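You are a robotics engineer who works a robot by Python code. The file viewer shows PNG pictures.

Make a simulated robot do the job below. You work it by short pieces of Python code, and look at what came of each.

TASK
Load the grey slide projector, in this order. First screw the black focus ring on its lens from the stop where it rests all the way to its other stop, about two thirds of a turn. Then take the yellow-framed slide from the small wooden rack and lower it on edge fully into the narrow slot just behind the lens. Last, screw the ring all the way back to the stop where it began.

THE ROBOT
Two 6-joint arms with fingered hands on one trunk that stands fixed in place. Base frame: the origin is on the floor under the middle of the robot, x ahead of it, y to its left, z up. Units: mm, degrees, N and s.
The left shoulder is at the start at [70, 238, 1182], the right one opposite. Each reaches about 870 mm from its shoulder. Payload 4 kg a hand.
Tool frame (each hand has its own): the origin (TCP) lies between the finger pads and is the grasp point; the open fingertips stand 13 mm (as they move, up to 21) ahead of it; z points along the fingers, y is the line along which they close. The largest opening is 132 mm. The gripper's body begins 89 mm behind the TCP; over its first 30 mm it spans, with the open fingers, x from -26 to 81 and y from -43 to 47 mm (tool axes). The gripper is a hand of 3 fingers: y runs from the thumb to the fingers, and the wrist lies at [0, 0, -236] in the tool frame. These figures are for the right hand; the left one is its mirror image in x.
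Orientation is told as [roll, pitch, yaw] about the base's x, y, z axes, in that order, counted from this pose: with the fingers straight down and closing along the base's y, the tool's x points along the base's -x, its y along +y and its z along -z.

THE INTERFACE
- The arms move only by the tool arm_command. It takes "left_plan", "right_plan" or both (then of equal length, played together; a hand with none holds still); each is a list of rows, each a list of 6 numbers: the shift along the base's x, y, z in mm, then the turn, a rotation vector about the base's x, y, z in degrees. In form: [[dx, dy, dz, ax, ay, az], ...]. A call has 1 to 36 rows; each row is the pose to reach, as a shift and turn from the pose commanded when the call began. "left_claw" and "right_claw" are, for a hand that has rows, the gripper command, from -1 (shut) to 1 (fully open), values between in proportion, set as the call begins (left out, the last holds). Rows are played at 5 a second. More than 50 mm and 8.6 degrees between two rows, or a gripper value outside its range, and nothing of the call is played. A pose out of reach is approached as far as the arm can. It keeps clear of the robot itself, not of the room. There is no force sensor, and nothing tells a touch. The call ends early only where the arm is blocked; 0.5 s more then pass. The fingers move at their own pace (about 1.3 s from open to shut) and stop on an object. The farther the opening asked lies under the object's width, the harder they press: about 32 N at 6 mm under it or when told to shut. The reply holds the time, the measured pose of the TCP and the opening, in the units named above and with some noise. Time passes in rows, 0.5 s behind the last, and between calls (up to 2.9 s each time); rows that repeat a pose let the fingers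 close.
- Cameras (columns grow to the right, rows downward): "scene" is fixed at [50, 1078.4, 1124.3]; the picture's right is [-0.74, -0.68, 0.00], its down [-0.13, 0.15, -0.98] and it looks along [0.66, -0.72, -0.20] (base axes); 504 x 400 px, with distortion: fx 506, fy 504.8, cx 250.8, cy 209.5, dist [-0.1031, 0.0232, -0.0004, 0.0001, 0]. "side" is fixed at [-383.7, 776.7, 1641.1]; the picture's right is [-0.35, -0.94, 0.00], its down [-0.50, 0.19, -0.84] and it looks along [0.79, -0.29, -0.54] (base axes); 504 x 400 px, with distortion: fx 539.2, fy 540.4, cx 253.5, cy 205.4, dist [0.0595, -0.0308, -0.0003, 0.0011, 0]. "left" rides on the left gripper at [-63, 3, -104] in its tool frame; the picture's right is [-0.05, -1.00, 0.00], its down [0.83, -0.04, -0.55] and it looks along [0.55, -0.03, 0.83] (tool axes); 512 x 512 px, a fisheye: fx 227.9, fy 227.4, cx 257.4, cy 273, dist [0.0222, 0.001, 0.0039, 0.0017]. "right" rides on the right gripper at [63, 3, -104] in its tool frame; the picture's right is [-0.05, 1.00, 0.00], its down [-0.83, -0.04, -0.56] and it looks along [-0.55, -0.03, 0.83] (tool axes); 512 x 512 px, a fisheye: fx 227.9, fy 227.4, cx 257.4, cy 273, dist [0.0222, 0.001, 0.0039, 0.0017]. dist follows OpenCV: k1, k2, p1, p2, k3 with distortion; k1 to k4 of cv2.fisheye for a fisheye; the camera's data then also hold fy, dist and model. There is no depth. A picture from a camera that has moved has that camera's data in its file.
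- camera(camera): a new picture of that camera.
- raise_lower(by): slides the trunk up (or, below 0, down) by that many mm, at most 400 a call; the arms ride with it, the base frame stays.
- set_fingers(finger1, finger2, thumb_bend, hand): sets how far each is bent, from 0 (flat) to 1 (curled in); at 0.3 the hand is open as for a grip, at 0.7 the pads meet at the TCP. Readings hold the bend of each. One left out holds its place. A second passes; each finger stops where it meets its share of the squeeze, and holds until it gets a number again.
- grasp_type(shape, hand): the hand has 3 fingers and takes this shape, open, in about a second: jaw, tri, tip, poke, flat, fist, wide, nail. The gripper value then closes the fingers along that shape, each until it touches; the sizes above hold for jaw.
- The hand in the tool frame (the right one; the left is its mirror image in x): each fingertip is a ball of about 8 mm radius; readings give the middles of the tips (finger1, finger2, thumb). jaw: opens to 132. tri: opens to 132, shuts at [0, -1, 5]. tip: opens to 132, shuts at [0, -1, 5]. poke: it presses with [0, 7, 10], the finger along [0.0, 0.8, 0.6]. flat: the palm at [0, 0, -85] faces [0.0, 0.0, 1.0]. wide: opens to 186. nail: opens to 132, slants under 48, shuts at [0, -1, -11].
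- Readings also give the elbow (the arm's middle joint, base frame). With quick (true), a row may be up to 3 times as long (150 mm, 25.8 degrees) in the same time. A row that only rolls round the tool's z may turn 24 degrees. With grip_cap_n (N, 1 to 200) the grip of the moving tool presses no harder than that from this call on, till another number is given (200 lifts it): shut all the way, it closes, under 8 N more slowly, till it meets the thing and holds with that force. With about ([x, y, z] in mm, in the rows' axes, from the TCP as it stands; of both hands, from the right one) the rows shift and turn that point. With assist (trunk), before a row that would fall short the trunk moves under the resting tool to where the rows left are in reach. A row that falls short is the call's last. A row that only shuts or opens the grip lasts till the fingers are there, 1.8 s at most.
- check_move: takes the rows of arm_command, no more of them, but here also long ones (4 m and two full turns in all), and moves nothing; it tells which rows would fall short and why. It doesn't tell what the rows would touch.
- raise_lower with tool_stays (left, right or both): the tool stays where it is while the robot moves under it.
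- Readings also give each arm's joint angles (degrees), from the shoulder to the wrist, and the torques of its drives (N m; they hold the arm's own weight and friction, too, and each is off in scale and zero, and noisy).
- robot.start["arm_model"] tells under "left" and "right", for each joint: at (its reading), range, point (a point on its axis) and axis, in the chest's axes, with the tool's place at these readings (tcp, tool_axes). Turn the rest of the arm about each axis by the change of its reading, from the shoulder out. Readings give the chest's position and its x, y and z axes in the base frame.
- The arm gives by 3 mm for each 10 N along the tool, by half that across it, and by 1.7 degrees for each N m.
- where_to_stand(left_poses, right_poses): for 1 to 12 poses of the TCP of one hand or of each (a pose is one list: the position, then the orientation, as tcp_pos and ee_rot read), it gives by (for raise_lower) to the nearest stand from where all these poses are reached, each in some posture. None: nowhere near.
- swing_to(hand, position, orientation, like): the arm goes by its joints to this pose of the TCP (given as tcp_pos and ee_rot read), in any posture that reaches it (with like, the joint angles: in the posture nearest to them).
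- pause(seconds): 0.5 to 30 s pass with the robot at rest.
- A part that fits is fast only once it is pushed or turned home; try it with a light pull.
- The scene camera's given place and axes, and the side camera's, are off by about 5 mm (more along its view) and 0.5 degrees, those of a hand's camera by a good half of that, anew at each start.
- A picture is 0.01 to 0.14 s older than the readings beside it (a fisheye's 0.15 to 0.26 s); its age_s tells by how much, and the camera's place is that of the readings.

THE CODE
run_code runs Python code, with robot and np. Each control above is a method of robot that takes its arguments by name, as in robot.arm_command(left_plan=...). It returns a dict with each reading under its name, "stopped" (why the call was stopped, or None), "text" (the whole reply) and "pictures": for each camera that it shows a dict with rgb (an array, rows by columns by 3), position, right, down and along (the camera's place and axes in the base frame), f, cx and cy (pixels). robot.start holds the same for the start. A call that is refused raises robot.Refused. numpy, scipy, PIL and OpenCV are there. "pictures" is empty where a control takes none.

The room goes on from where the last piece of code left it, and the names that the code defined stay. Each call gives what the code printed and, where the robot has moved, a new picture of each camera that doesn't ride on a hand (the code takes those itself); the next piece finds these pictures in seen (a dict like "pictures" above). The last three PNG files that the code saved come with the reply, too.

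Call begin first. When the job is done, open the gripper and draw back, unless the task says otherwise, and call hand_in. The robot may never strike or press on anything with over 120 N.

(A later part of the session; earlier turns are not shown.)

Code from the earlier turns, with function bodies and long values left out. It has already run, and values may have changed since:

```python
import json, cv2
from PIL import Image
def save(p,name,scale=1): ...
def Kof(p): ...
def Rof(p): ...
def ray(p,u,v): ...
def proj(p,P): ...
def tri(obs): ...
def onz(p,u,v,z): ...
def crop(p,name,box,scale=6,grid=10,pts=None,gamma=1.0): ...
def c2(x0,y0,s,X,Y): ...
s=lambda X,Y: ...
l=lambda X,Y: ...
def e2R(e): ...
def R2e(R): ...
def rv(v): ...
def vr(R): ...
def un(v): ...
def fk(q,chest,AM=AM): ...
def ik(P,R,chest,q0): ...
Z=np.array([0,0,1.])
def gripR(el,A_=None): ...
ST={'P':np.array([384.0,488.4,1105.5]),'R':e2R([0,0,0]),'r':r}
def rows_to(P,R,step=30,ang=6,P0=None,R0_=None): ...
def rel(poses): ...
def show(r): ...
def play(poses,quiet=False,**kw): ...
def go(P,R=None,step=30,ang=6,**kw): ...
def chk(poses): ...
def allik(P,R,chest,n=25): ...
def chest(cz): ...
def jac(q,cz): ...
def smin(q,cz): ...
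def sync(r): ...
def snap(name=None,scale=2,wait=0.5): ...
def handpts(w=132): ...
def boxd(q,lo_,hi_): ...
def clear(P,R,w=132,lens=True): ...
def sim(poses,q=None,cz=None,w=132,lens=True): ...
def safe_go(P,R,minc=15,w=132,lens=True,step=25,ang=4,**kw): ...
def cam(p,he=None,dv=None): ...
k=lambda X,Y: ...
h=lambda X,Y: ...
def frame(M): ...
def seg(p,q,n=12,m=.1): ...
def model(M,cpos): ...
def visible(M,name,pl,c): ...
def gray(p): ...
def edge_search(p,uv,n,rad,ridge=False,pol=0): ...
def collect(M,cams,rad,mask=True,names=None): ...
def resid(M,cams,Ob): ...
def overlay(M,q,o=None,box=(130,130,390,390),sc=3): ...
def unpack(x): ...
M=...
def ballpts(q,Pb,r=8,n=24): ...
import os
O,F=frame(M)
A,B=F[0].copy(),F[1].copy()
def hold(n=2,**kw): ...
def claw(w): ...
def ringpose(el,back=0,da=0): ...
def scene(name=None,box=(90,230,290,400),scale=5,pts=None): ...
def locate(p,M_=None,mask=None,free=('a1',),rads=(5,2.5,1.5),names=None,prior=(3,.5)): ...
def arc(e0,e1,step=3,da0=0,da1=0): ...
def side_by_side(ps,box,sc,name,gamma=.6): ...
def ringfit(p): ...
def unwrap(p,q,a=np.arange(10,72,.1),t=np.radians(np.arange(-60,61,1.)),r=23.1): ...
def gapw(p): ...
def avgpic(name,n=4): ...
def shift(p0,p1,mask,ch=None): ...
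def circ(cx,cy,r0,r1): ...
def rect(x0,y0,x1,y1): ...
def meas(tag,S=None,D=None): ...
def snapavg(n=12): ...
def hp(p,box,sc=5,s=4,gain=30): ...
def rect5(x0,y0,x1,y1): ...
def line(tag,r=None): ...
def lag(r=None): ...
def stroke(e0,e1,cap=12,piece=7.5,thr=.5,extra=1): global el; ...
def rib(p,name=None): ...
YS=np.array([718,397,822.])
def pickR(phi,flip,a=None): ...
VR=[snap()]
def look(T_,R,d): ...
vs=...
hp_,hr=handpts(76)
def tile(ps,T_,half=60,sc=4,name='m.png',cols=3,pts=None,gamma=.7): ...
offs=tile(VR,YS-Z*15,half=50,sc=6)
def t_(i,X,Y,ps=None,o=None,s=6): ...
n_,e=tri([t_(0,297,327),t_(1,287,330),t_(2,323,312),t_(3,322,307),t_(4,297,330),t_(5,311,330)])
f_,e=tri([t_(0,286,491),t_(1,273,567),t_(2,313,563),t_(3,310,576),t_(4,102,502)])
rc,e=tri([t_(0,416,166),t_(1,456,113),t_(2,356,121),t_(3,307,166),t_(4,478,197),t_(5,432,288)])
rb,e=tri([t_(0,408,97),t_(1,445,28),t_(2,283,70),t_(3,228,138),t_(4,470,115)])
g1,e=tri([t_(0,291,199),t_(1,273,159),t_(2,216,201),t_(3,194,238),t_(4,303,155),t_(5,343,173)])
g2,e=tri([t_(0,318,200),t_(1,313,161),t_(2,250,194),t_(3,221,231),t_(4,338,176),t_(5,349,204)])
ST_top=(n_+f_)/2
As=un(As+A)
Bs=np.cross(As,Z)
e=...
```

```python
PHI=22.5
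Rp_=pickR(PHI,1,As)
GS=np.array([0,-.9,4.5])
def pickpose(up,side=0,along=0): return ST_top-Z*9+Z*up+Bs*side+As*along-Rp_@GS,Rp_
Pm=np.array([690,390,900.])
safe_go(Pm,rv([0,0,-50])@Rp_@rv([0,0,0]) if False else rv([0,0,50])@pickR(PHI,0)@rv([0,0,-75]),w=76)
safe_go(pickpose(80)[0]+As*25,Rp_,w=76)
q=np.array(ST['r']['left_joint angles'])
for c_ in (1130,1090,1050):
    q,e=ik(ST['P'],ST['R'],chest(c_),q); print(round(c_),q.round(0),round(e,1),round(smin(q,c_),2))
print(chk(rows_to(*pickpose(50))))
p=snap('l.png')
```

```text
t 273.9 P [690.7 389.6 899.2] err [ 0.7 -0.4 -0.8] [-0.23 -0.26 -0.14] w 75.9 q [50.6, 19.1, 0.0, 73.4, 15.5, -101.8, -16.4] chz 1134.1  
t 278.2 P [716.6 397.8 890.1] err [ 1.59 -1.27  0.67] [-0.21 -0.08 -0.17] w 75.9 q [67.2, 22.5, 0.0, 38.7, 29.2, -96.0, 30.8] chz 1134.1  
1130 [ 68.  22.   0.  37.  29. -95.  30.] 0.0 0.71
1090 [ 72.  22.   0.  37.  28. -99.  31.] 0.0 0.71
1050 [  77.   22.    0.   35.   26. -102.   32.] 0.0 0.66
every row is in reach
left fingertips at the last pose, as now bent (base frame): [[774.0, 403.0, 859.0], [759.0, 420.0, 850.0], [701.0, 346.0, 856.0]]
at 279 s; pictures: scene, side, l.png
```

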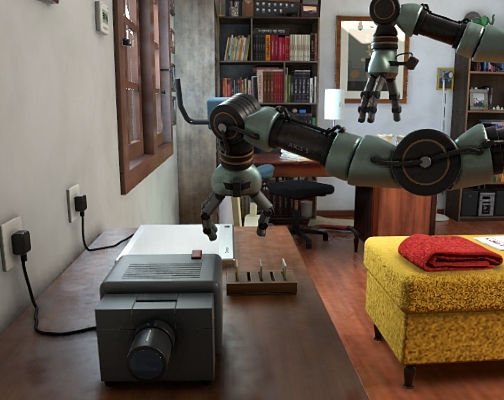

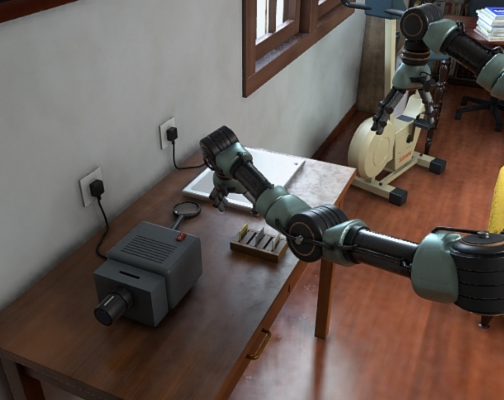

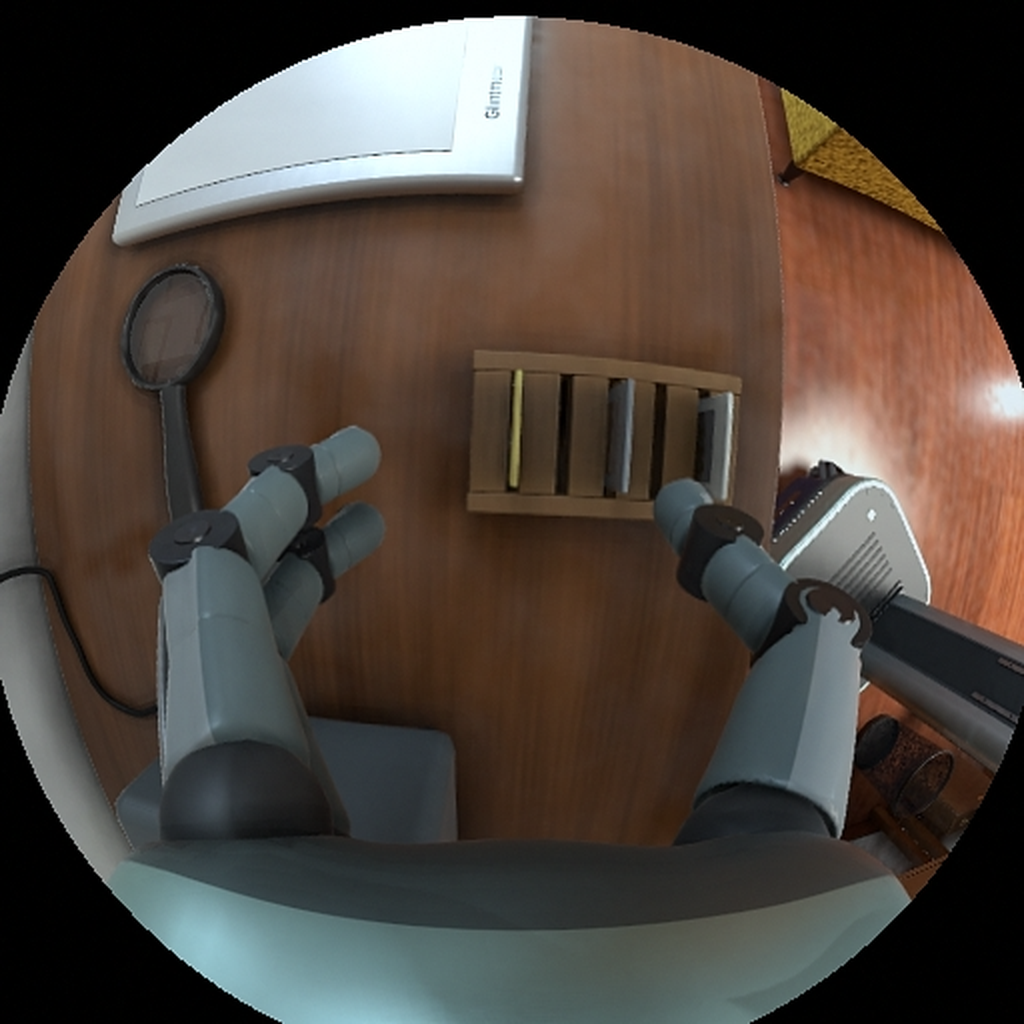

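```python
VT=[p]
r=robot.raise_lower(by=-80,tool_stays='left'); ST['r']=r; show(r)
hold(4,left_claw=claw(16))
go(*pickpose(50),step=12); VT.append(snap())
go(*pickpose(26),step=8); VT.append(snap()); print(ST['r']['left_fingertips'])
cor=np.array([ST_top+As*25,ST_top-As*25,ST_top])
o2=tile(VT,ST_top,half=60,sc=5,pts=cor); print(o2)
sc=scene('s.png',box=(190,200,310,300),scale=8)
```

```text
t 280.7 P [716.1 397.7 890.6] err [ 1.09 -1.37  1.17] [-0.21 -0.08 -0.17] w 75.9 q [76.2, 22.3, 0.0, 36.9, 26.6, -102.8, 32.2] chz 1052.4  
t 284.1 P [734.1 381.  859.4] err [ 1.41 -0.41 -0.03] [-0.08 -0.21 -0.09] w 16.3 q [77.8, 19.8, 0.0, 28.5, 24.5, -95.7, 30.8] chz 1052.4  
t 285.6 P [733.7 380.9 835.5] err [ 1.01 -0.51  0.07] [-0.14 -0.01 -0.07] w 16.3 q [75.0, 19.8, 0.0, 29.4, 25.4, -94.0, 30.5] chz 1052.4  
[[-11.9, 16.1, 5.9], [12.6, 15.3, 4.8], [-0.4, -16.4, 4.5]]
[(np.int64(200), np.int64(156)), (np.int64(201), np.int64(187)), (np.int64(202), np.int64(190))]
at 286 s; pictures: scene, side, m.png, s.png
```

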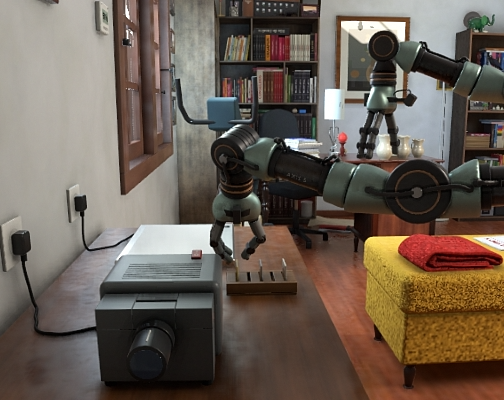

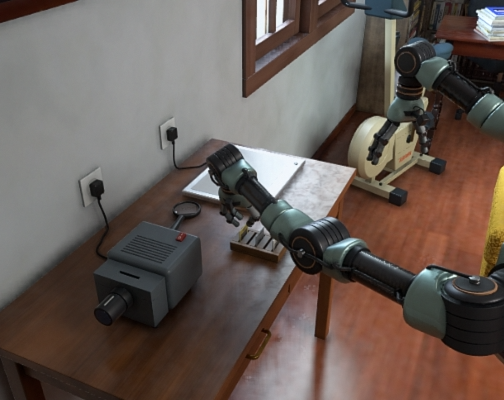

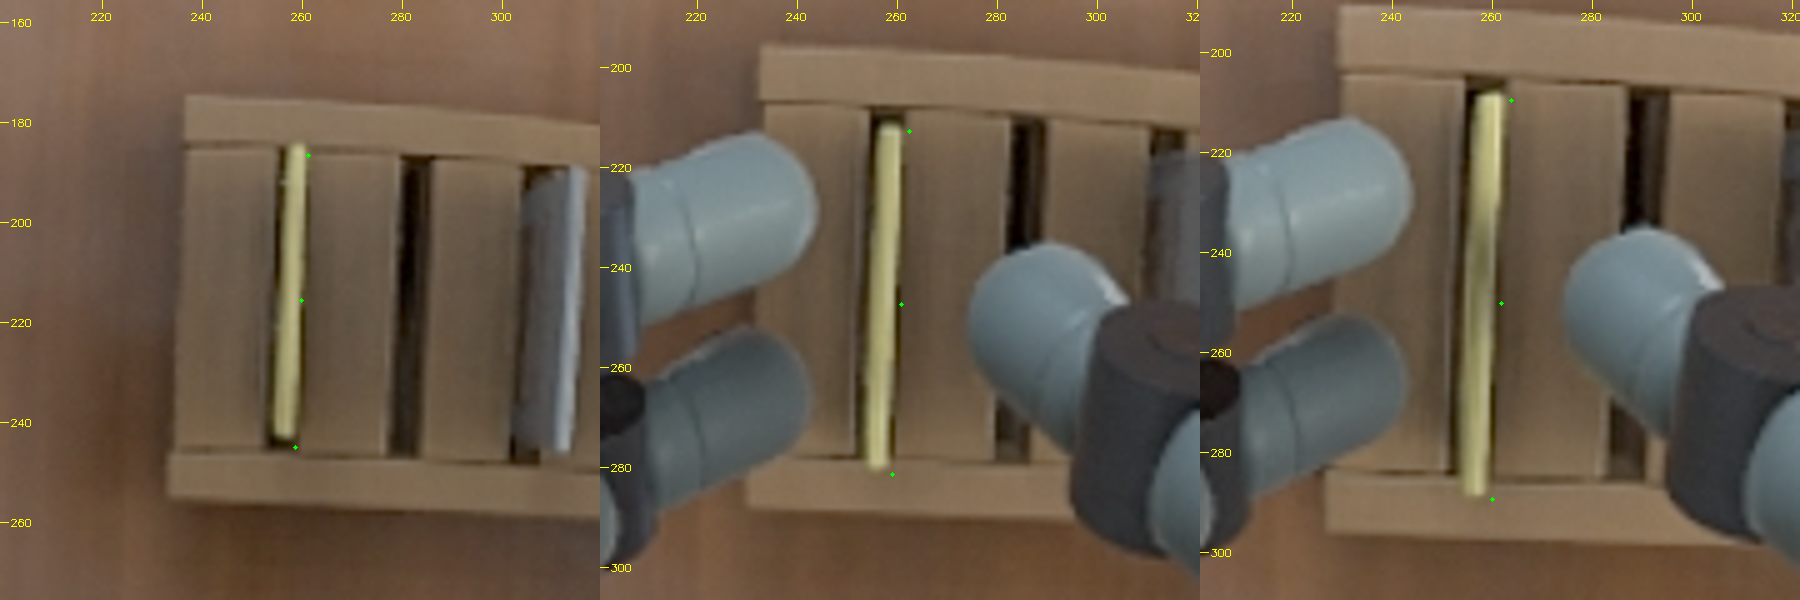

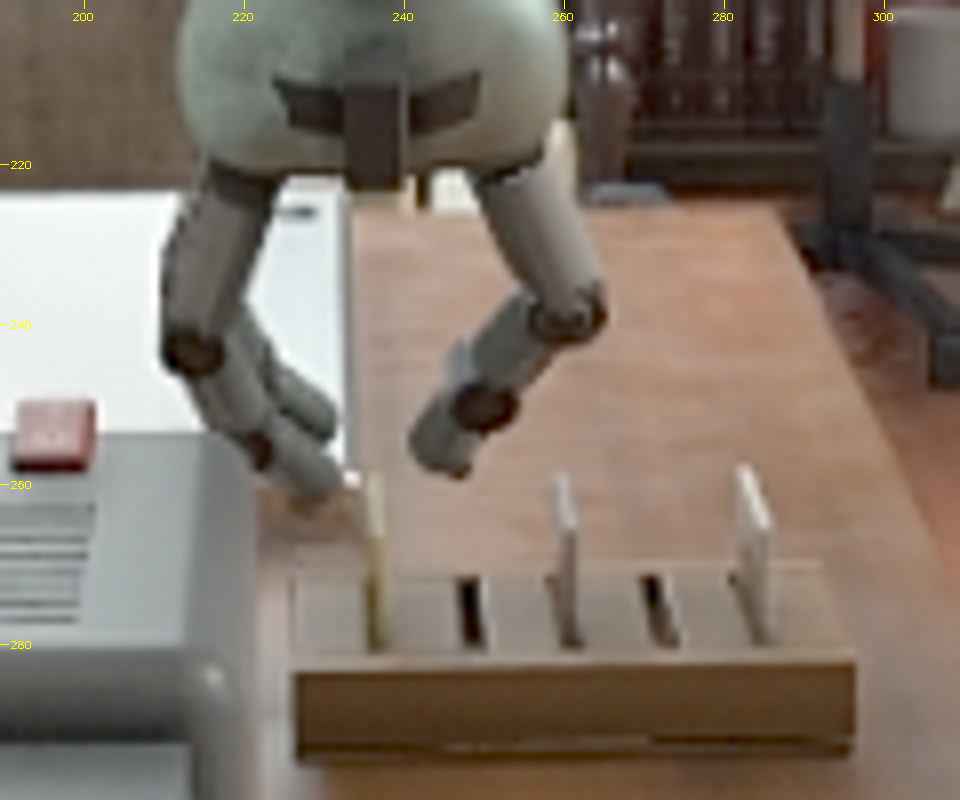

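```python
go(*pickpose(12,0,-.5),step=4,quiet=True)
go(*pickpose(0,0,-.5),step=3); p=snap(); VT.append(p)
crop(p,'a.png',(180,170,350,320),6,grid=20,gamma=.7,pts=proj(cam(p),cor))
sc=scene('s.png',box=(190,200,310,300),scale=8)
```

```text
t 288.5 P [735.  380.6 810.5] err [ 1.95 -0.45  1.07] [-0.2   0.06 -0.21] w 16.3 q [73.1, 19.7, 0.0, 28.2, 25.8, -91.1, 29.5] chz 1052.4
at 289 s; pictures: scene, side, a.png, s.png
```

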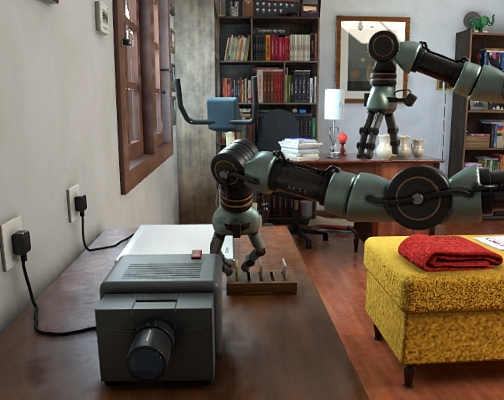

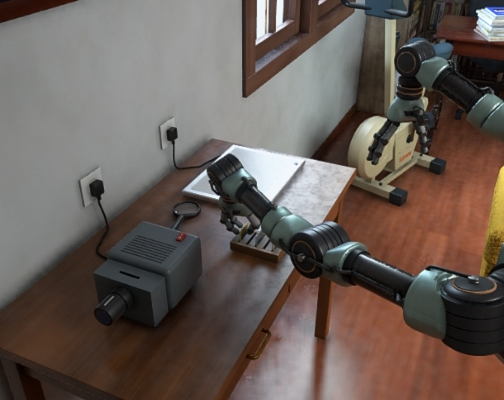

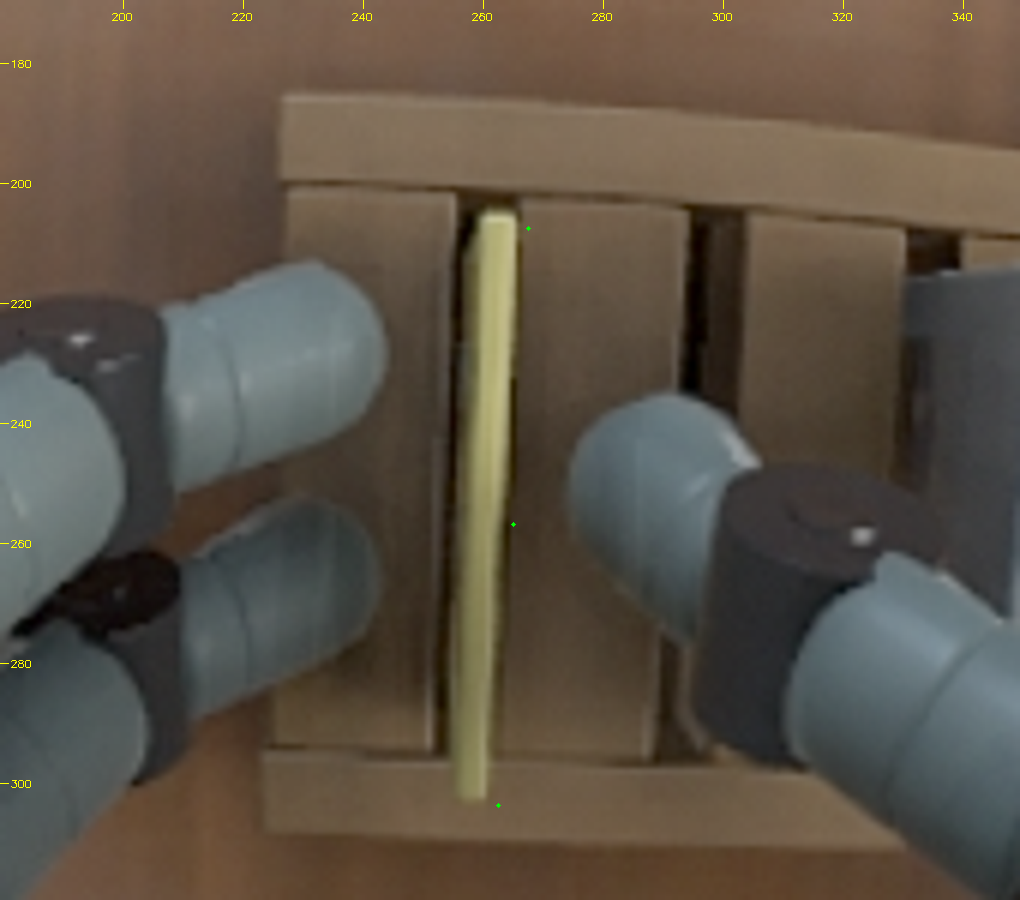

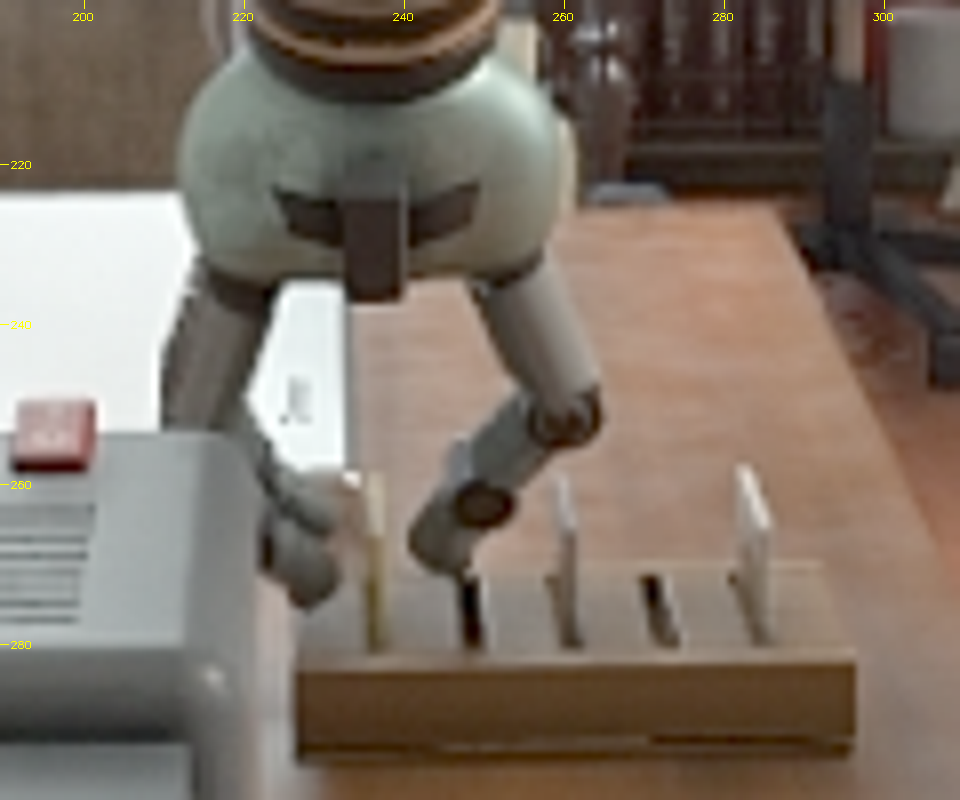

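```python
go(*pickpose(1.2,-.2,-.5),step=3,quiet=True)
r=hold(8,left_claw=-1,grip_cap_n=7); r=robot.pause(seconds=1); ST['r']=r; show(r); print(r['left_fingertips'])
p1=snap(); s1=scene()
go(*pickpose(9,-.2,-.5),step=2); p2=snap(); s2=scene(); print(ST['r']['left_fingertips'])
side_by_side([p1,p2],(200,170,330,320),6,'m.png',gamma=.7); side_by_side([s1,s2],(205,230,305,300),8,'s.png')
```

```text
t 293.0 P [734.7 381.3 810.8] err [1.79 0.39 0.17] [-0.14 -0.01 -0.07] w 0.0 q [73.2, 19.7, 0.0, 28.4, 25.8, -91.3, 29.7] chz 1052.4  
[[-12.1, 6.2, 5.8], [12.4, 6.2, 5.0], [0.8, -8.4, 3.3]]
t 294.8 P [734.5 379.8 818.9] err [ 1.59 -1.11  0.47] [-0.07 -0.07 -0.03] w 0.0 q [73.8, 19.7, 0.0, 28.7, 25.6, -92.2, 29.9] chz 1052.4  
[[-12.1, 6.2, 5.8], [12.4, 6.2, 5.0], [0.8, -8.4, 3.3]]
at 295 s; pictures: scene, side, m.png, s.png
```

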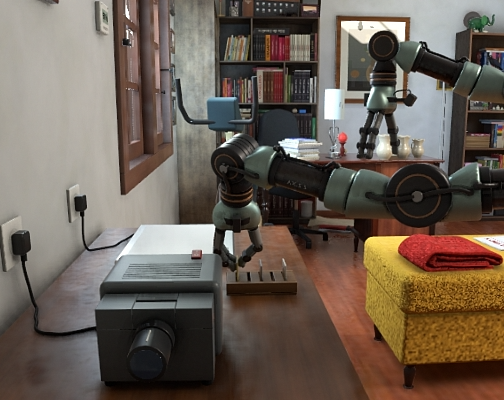

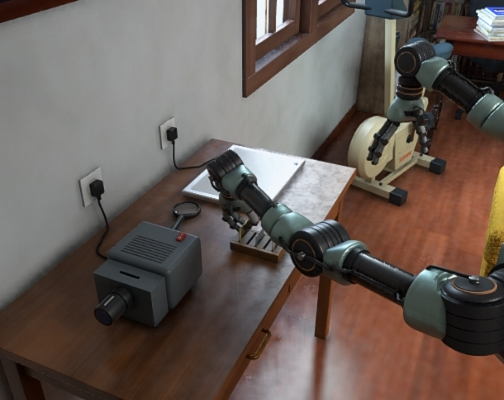

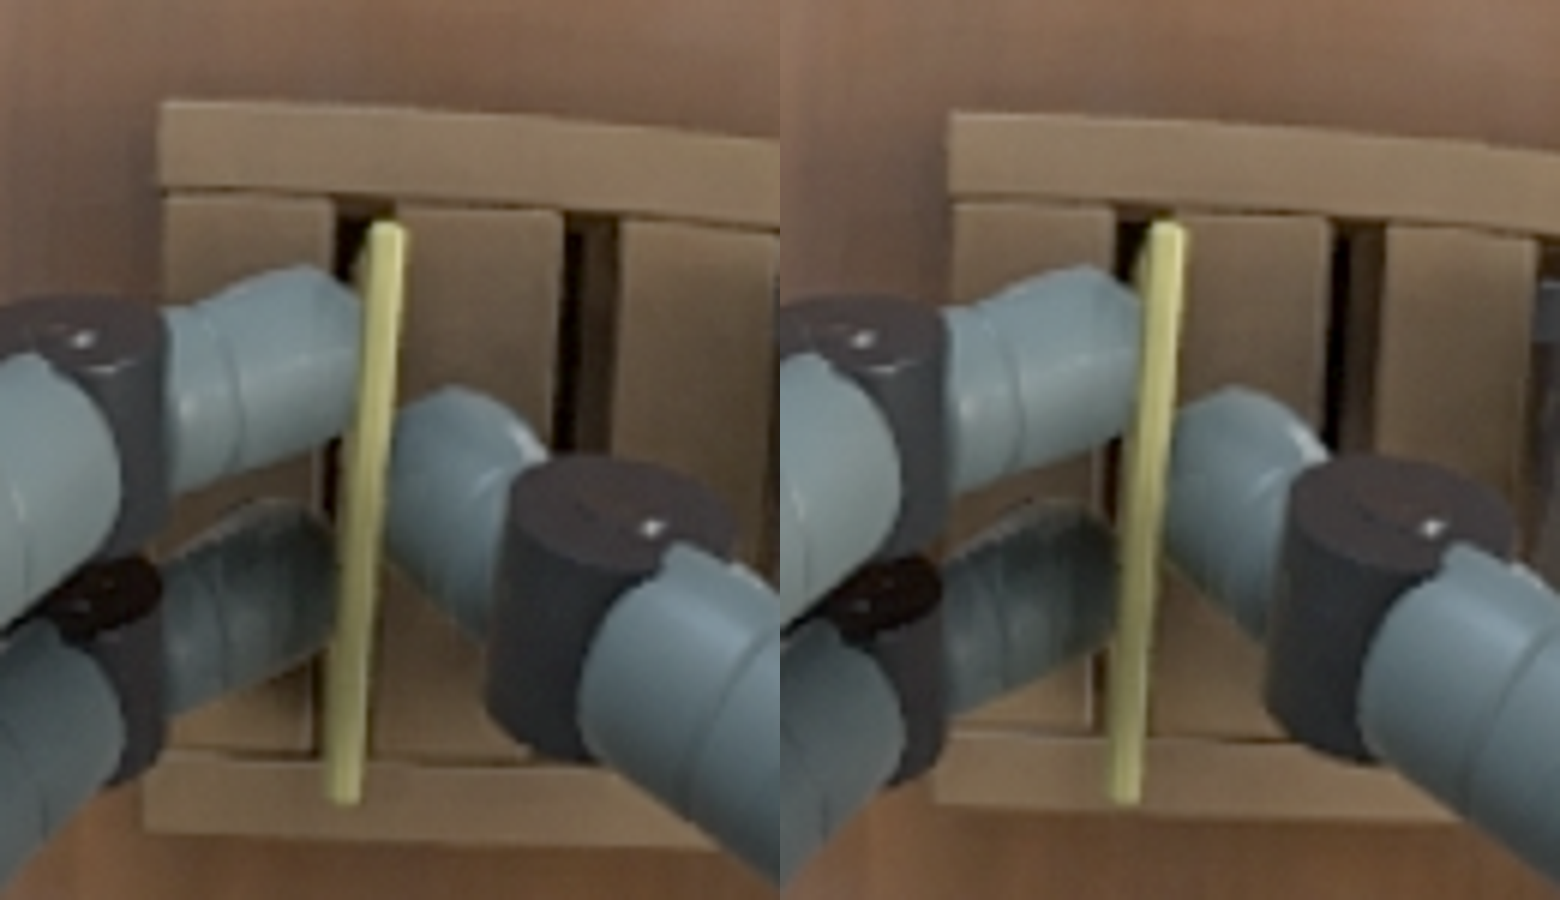

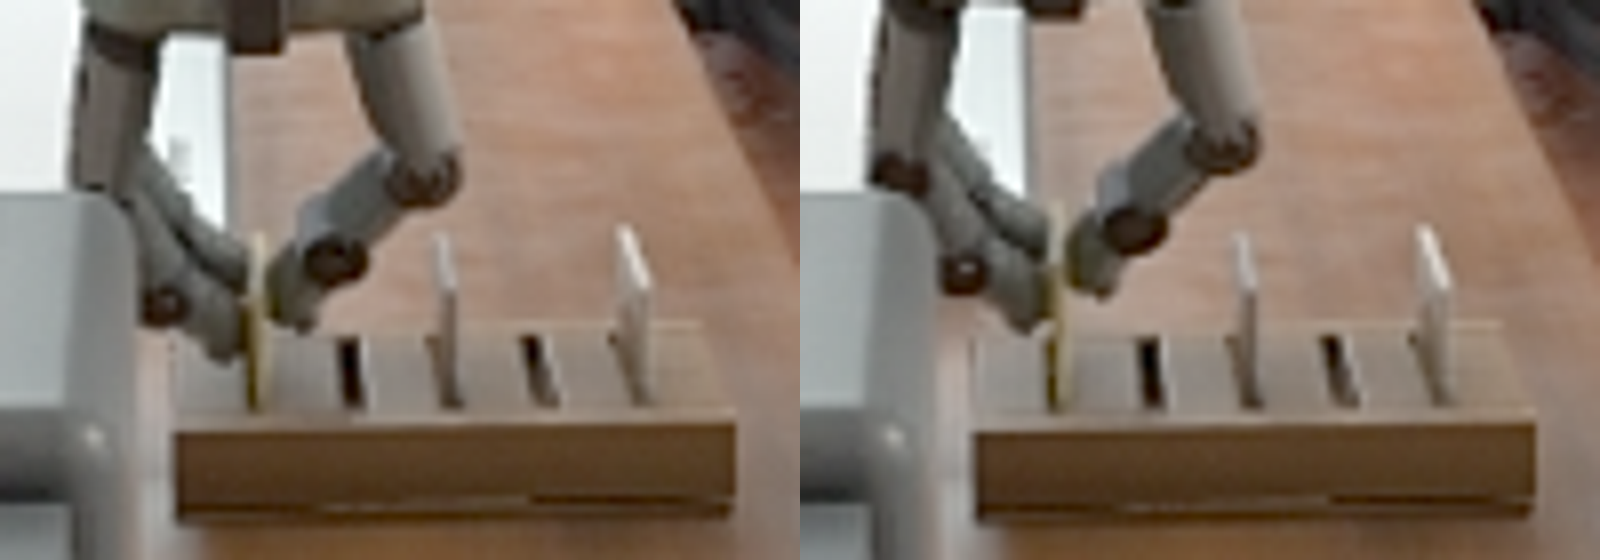

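```python
go(*pickpose(30,-.2,-.5),step=3,quiet=True); p3=snap()
go(*pickpose(75,-.2,5),step=8); p4=snapavg(6); s4=avgpic('scene'); print(ST['r']['left_fingertips'])
side_by_side([p3,p4],(200,170,330,320),6,'m.png',gamma=.7); crop(s4,'s.png',(205,195,305,300),9,gamma=.7)
```

```text
t 299.7 P [730.5 384.8 883.9] err [ 1.49  0.   -0.53] [-0.14 -0.01 -0.17] w 0.0 q [79.6, 20.1, 0.0, 29.5, 24.2, -98.5, 31.4] chz 1052.4  
[[-12.1, 6.2, 5.8], [12.4, 6.2, 5.0], [0.8, -8.4, 3.3]]
at 300 s; pictures: scene, side, m.png, s.png
```

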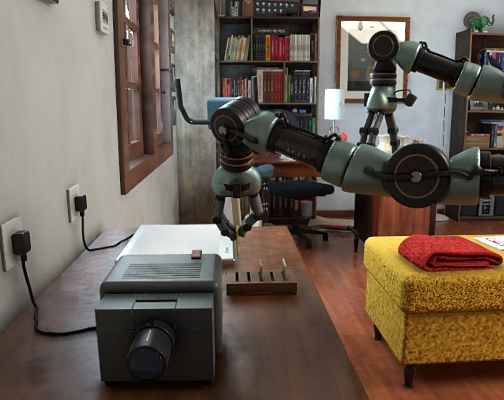

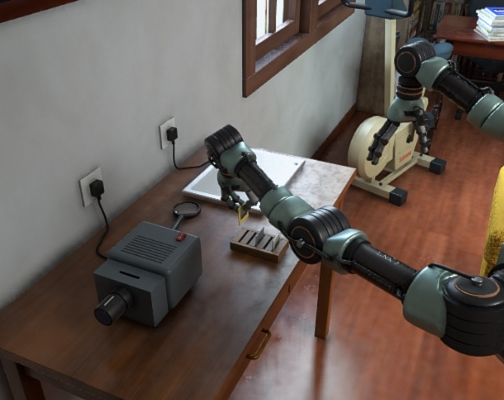

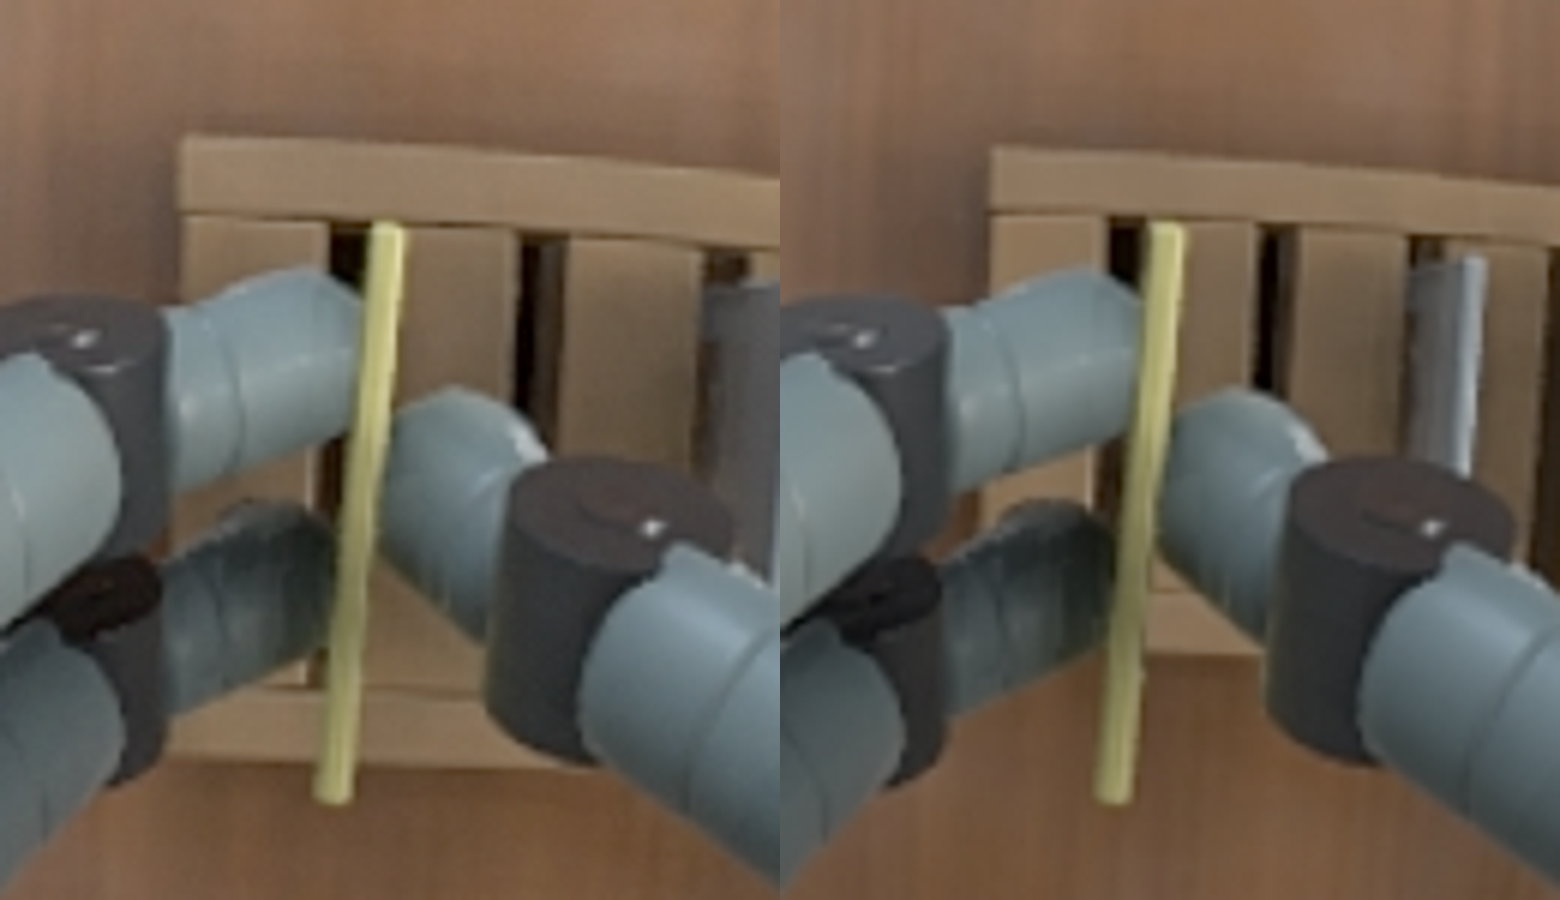

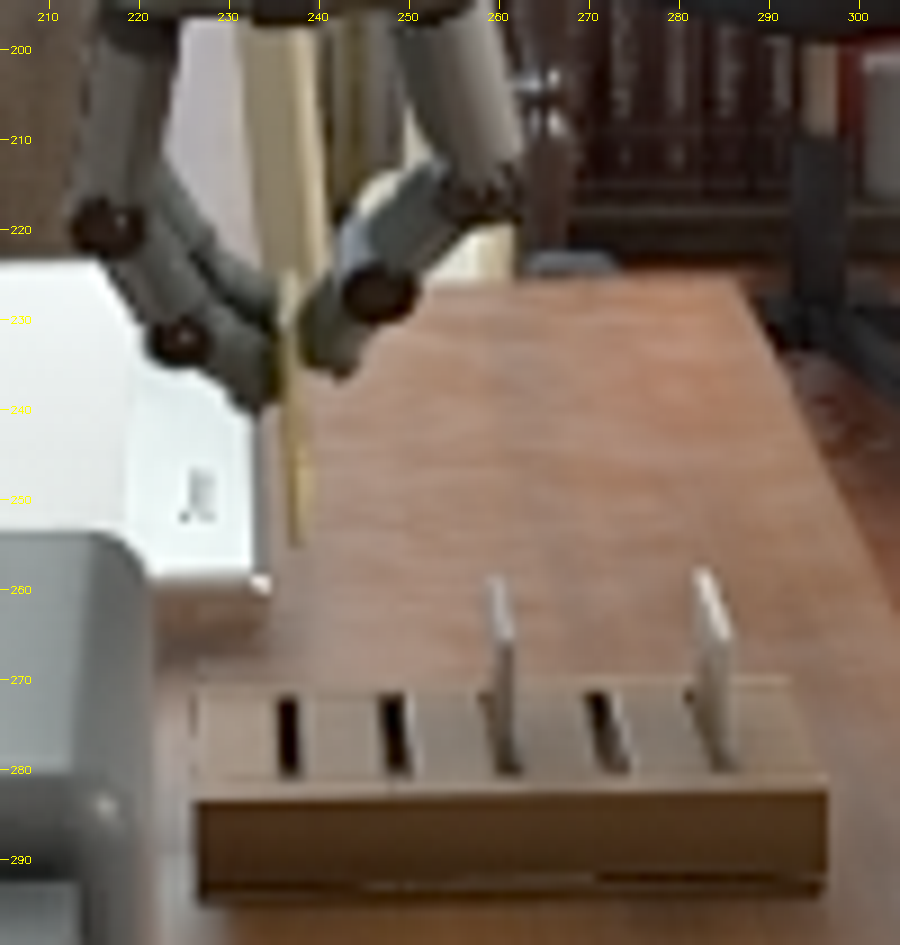

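```python
def yellow_line(p,v0=200,v1=312):
    a=np.asarray(p['rgb'],float); y=(a[...,0]+a[...,1])/2-a[...,2]-1.2*np.maximum(a[...,0]-a[...,1],0)*1.0
    y=np.clip(a[...,1]-a[...,2]-1.5*np.maximum(a[...,0]-a[...,1]-2,0),0,None)
    pts=[]
    for v in range(v0,v1):
        s_=y[v,245:275]; 
        if s_.max()<18: continue
        w=np.clip(s_-s_.max()*.4,0,None); pts.append((245+(w*np.arange(30)).sum()/w.sum(),v,s_.max()))
    return np.array(pts)
yl=yellow_line(p4); co=np.polyfit(yl[3:-3,1],yl[3:-3,0],1); print(yl[0],yl[-1],np.polyval(co,[206.5,303.3]))
def slide_in_cam(p,ends,dirw):
    q=cam(p); o,d1=ray(q,*ends[0]); _,d2=ray(q,*ends[1]); n=un(np.cross(d1,d2)); e=un(dirw-n*(n@dirw))
    t=np.linalg.lstsq(np.c_[d1,-d2],e*50,rcond=None)[0]
    if t[0]<0: t=-t
    P1,P2=o+d1*t[0],o+d2*t[1]; dn=np.cross(n,e); dn*=-np.sign(dn[2])
    return P1,P2,n,dn
ends=[(np.polyval(co,206.8),206.8),(np.polyval(co,303.0),303.0)]
P1,P2,n,dn=slide_in_cam(p4,ends,As)
top_t=((P1+P2)/2-p4['P'])@p4['R']; e_t=un(P2-P1)@p4['R']; dn_t=dn@p4['R']
print('top in tool',top_t,'edge',e_t,'down',dn_t,'world down',dn@As,dn@Bs,'edge yaw',np.degrees(np.arcsin(un(P2-P1)@Bs)),'grip below top',(GS-top_t)@dn_t)
# slide frame in tool: edge e (towards the lean), down dn
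Rs_t=np.array([e_t,dn_t,np.cross(e_t,dn_t)]).T
Rs_w=np.array([-B,-Z,np.cross(-B,-Z)]).T
Rslot=Rs_w@Rs_t.T; print('extra turn',F@vr(Rslot@(rv([0,0,90])@Rp_).T))
SC=O+A*M['sa']+B*M['sb']
def slotpose(hgt,da=0,db=0):  # hgt: slide's bottom edge over the slot's mouth
    return SC+Z*(hgt+50)+A*da+B*db-Rslot@top_t,Rslot
r=robot.raise_lower(by=85); d_=np.array(r['left_tcp_pos'])-np.array(ST['r']['left_tcp_pos']); print(d_); ST['P']=ST['P']+Z*85; ST['r']=r; show(r)
print(slotpose(55)[0], sim(rows_to(*slotpose(55)),w=3))
```

```text
[264.02 207.    38.5 ] [255.25 303.    22.58] [264.59 254.61]
top in tool [-1.75  0.87 -3.74] edge [ 0.92  0.05 -0.38] down [ 0.38 -0.04  0.92] world down 2.117140941098958e-18 -0.04503674722056825 edge yaw 3.1077890447867316 grip below top 8.353341248424128
extra turn [-0.03  2.49  2.82]
[-0.3 -1.3 84.5]
t 301.8 P [730.2 383.6 968.3] err [ 1.19 -1.2  -1.13] [-0.14 -0.01 -0.07] w 0.0 q [79.4, 20.1, 0.0, 29.9, 24.3, -98.6, 31.6] chz 1135.5  
[568.09 704.54 973.57] (array([ 60.34,  47.54,   0.  ,  53.51,  16.02, -99.04, 103.88]), np.float64(0.0), np.float64(0.73), np.float64(56.0), np.float64(7.0))
at 302 s; pictures: scene, side
```

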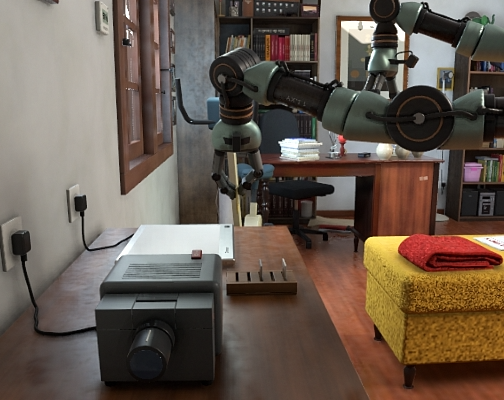

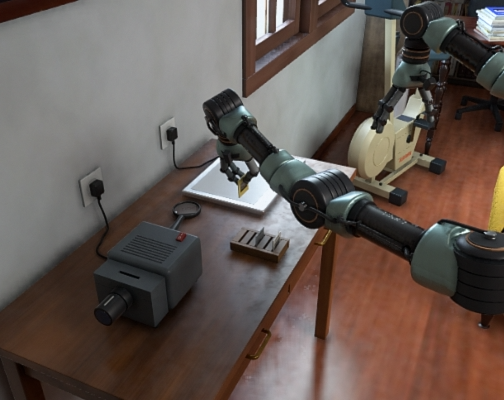

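```python
go(*slotpose(55),step=15,ang=4)
p5=snapavg(4); save(p5,'l.png',2)
crop(p5,'a.png',(180,170,350,330),6,grid=20,gamma=.6)
sc=scene('s.png',box=(90,180,250,330),scale=6)
yl=yellow_line(p5); co5=np.polyfit(yl[3:-3,1],yl[3:-3,0],1); print(yl[0],yl[-1],np.polyval(co5,[206.5,303.3]))
```

```text
t 307.8 P [569.4 702.9 975.3] err [ 1.31 -1.64  1.73] [0.22 0.05 0.16] w 0.0 q [60.0, 47.7, 0.0, 55.3, 16.1, -100.1, 104.4] chz 1137.2  
[263.98 207.    24.12] [254.78 303.    25.88] [264.72 254.7 ]
at 308 s; pictures: scene, side, l.png, a.png, s.png
```

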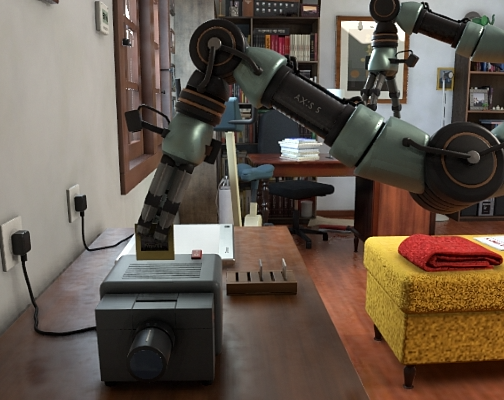

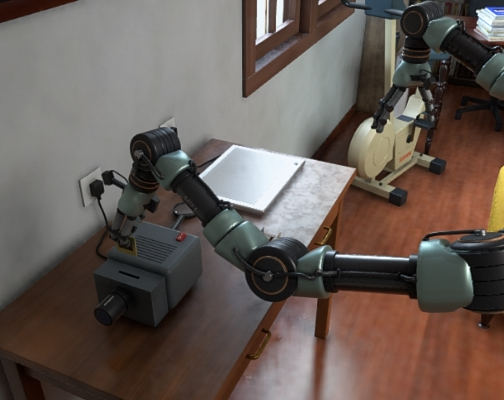

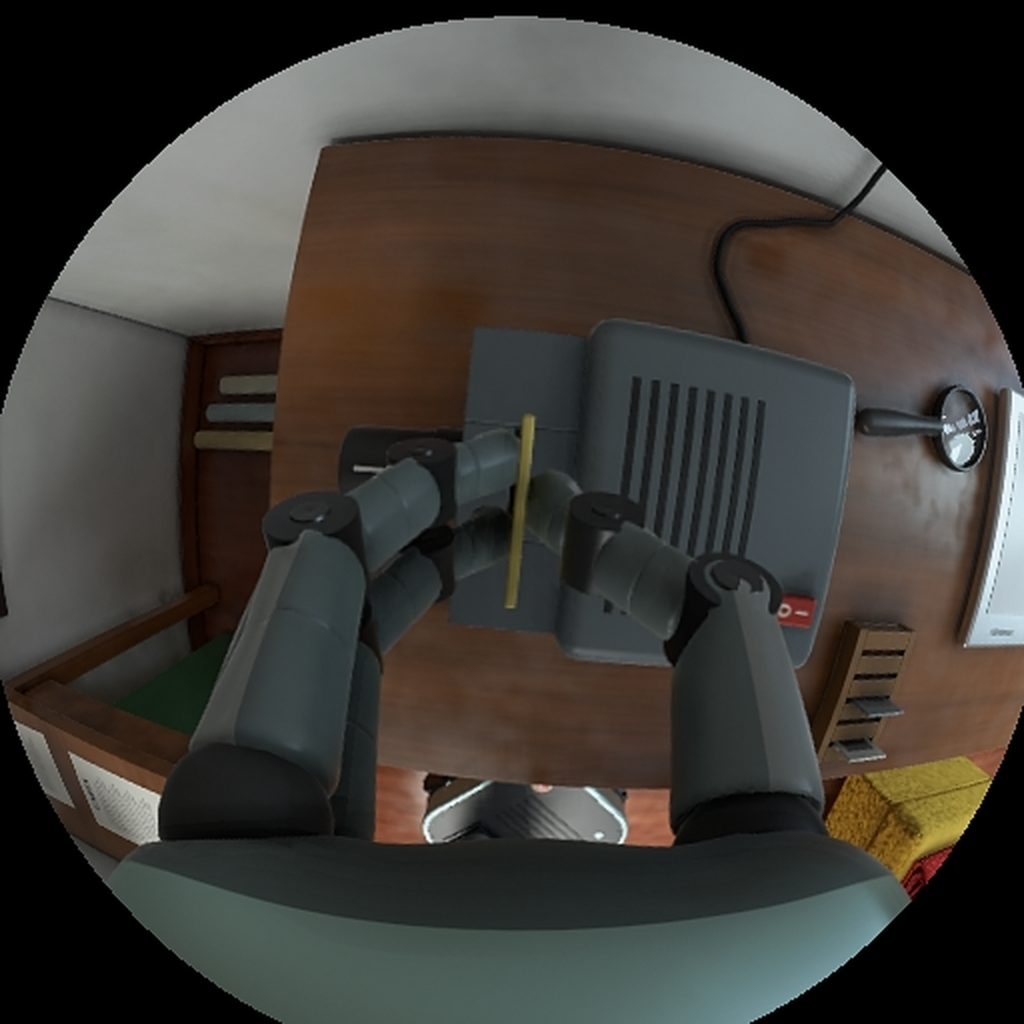

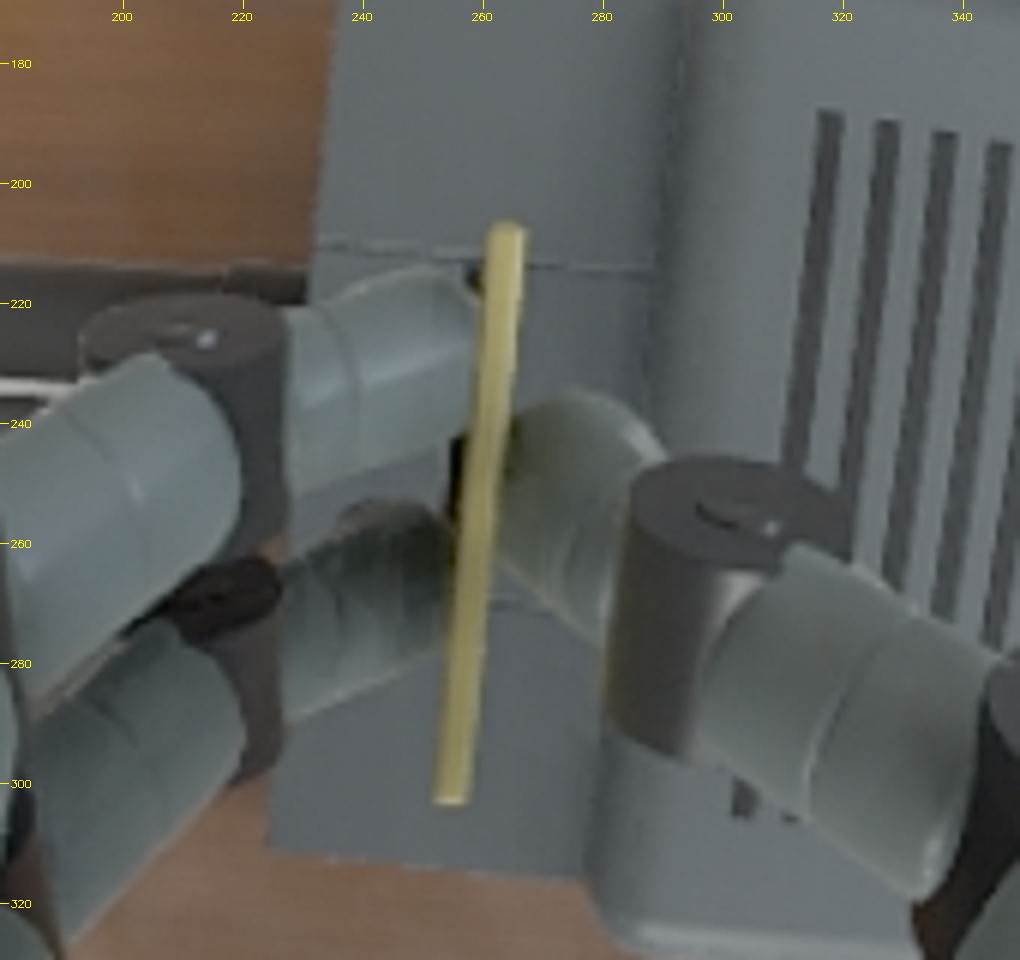

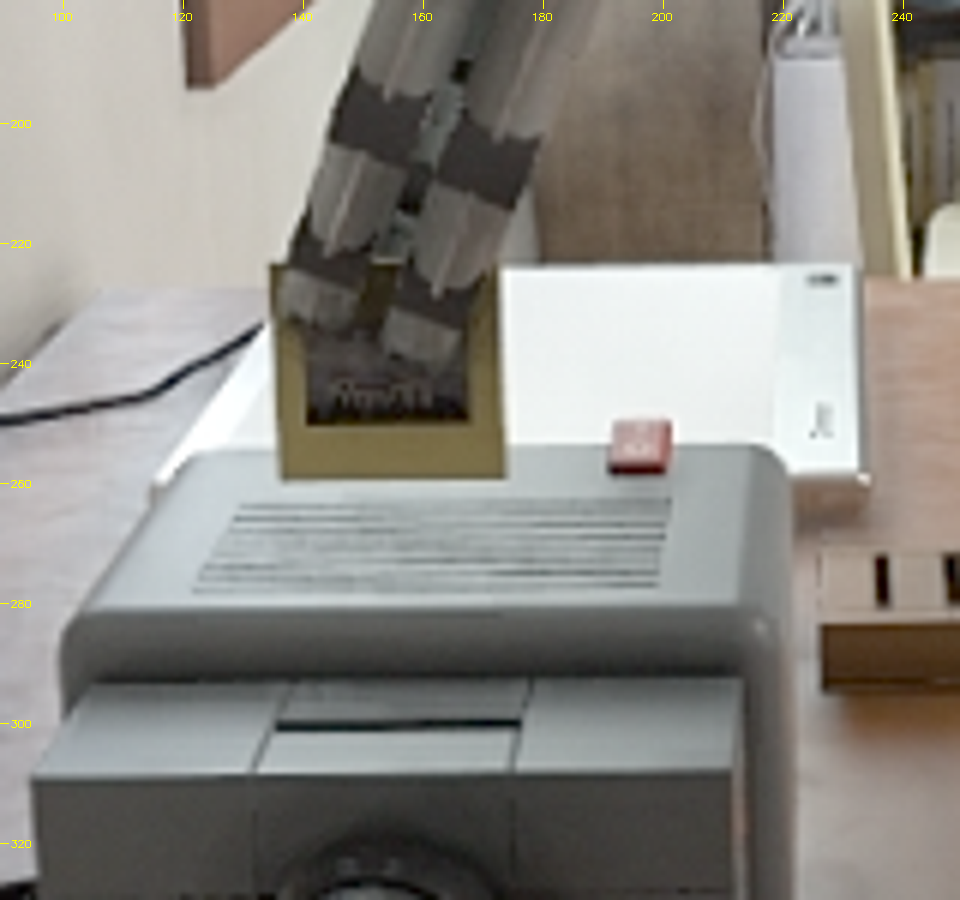

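```python
HM3=np.zeros((512,512),np.uint8)
cv2.fillPoly(HM3,[np.array([(75,400),(128,255),(165,238),(190,215),(228,215),(250,208),(257,200),(273,200),(270,228),(285,230),(295,242),(325,250),(328,262),(395,280),(420,415),(512,430),(512,512),(0,512),(0,430)],np.int32)],1)
cv2.fillPoly(HM3,[np.array([(192,415),(192,333),(226,297),(246,286),(246,310),(263,310),(266,276),(277,285),(277,298),(332,335),(332,415)],np.int32)],0)
def align(p):
    L=locate(p,free=(),mask=HM3,names=['ft','nt','fart','r1','r2'],rads=(5,2.5,1.5),prior=(3,.2))
    yl=yellow_line(p); co=np.polyfit(yl[3:-3,1],yl[3:-3,0],1); q=L['q']
    o,d1=ray(q,np.polyval(co,206.8),206.8); _,d2=ray(q,np.polyval(co,303.),303.); n=un(np.cross(d1,d2)); e=un(B-n*(n@B))
    t=np.linalg.lstsq(np.c_[d1,-d2],e*50,rcond=None)[0]; t*=np.sign(t[0]); P1,P2=o+d1*t[0],o+d2*t[1]; dn=np.cross(n,e); dn*=-np.sign(dn[2])
    print('dv',L['dv'],'res',round(L['res'],2),'yellow v',yl[0,1],yl[-1,1],np.polyval(co,[206.5,303.3]))
    print(' top ends (a,b,z)',F@(P1-SC),F@(P2-SC),' bottom ends',F@(P1+dn*50-SC),F@(P2+dn*50-SC))
    return L
L=align(p5)
DA,DB=2.0,0
go(*slotpose(12,DA,DB),step=6)
p6=snapavg(4); L=align(p6)
sl_=np.array([SC+A*a_*M['sw']+B*b_*M['sl'] for a_ in (-1,1) for b_ in (-1,1)])
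crop(p6,'a.png',(200,170,320,320),7,grid=20,gamma=.6,pts=proj(L['q'],sl_))
Image.fromarray(overlay(L['m'],L['q'],L['ob'],box=(130,100,390,380))).save('m.png')
s6=avgpic('scene'); crop(s6,'s.png',(115,235,205,320),10,grid=10,gamma=.6)
```

```text
dv [ 0.66 -1.83 -0.72 -0.07  0.01 -0.15] res 0.11 yellow v 207.0 303.0 [264.72 254.7 ]
 top ends (a,b,z) [ -3.93  23.96 105.89] [ -3.91 -26.04 105.89]  bottom ends [-3.82 23.96 55.89] [ -3.81 -26.04  55.89]
t 310.3 P [566.6 704.  930.3] err [-0.08 -1.96 -0.27] [0.22 0.05 0.16] w 0.0 q [53.1, 48.5, 0.0, 56.5, 20.0, -95.7, 106.9] chz 1137.2  
dv [ 2.16 -1.5  -1.63 -0.06 -0.    0.04] res 0.2 yellow v 207.0 303.0 [264.26 255.18]
 top ends (a,b,z) [-1.68 24.03 59.87] [ -2.31 -25.97  59.87]  bottom ends [-1.52 24.03  9.87] [ -2.15 -25.97   9.87]
at 311 s; pictures: scene, side, a.png, m.png, s.png
```

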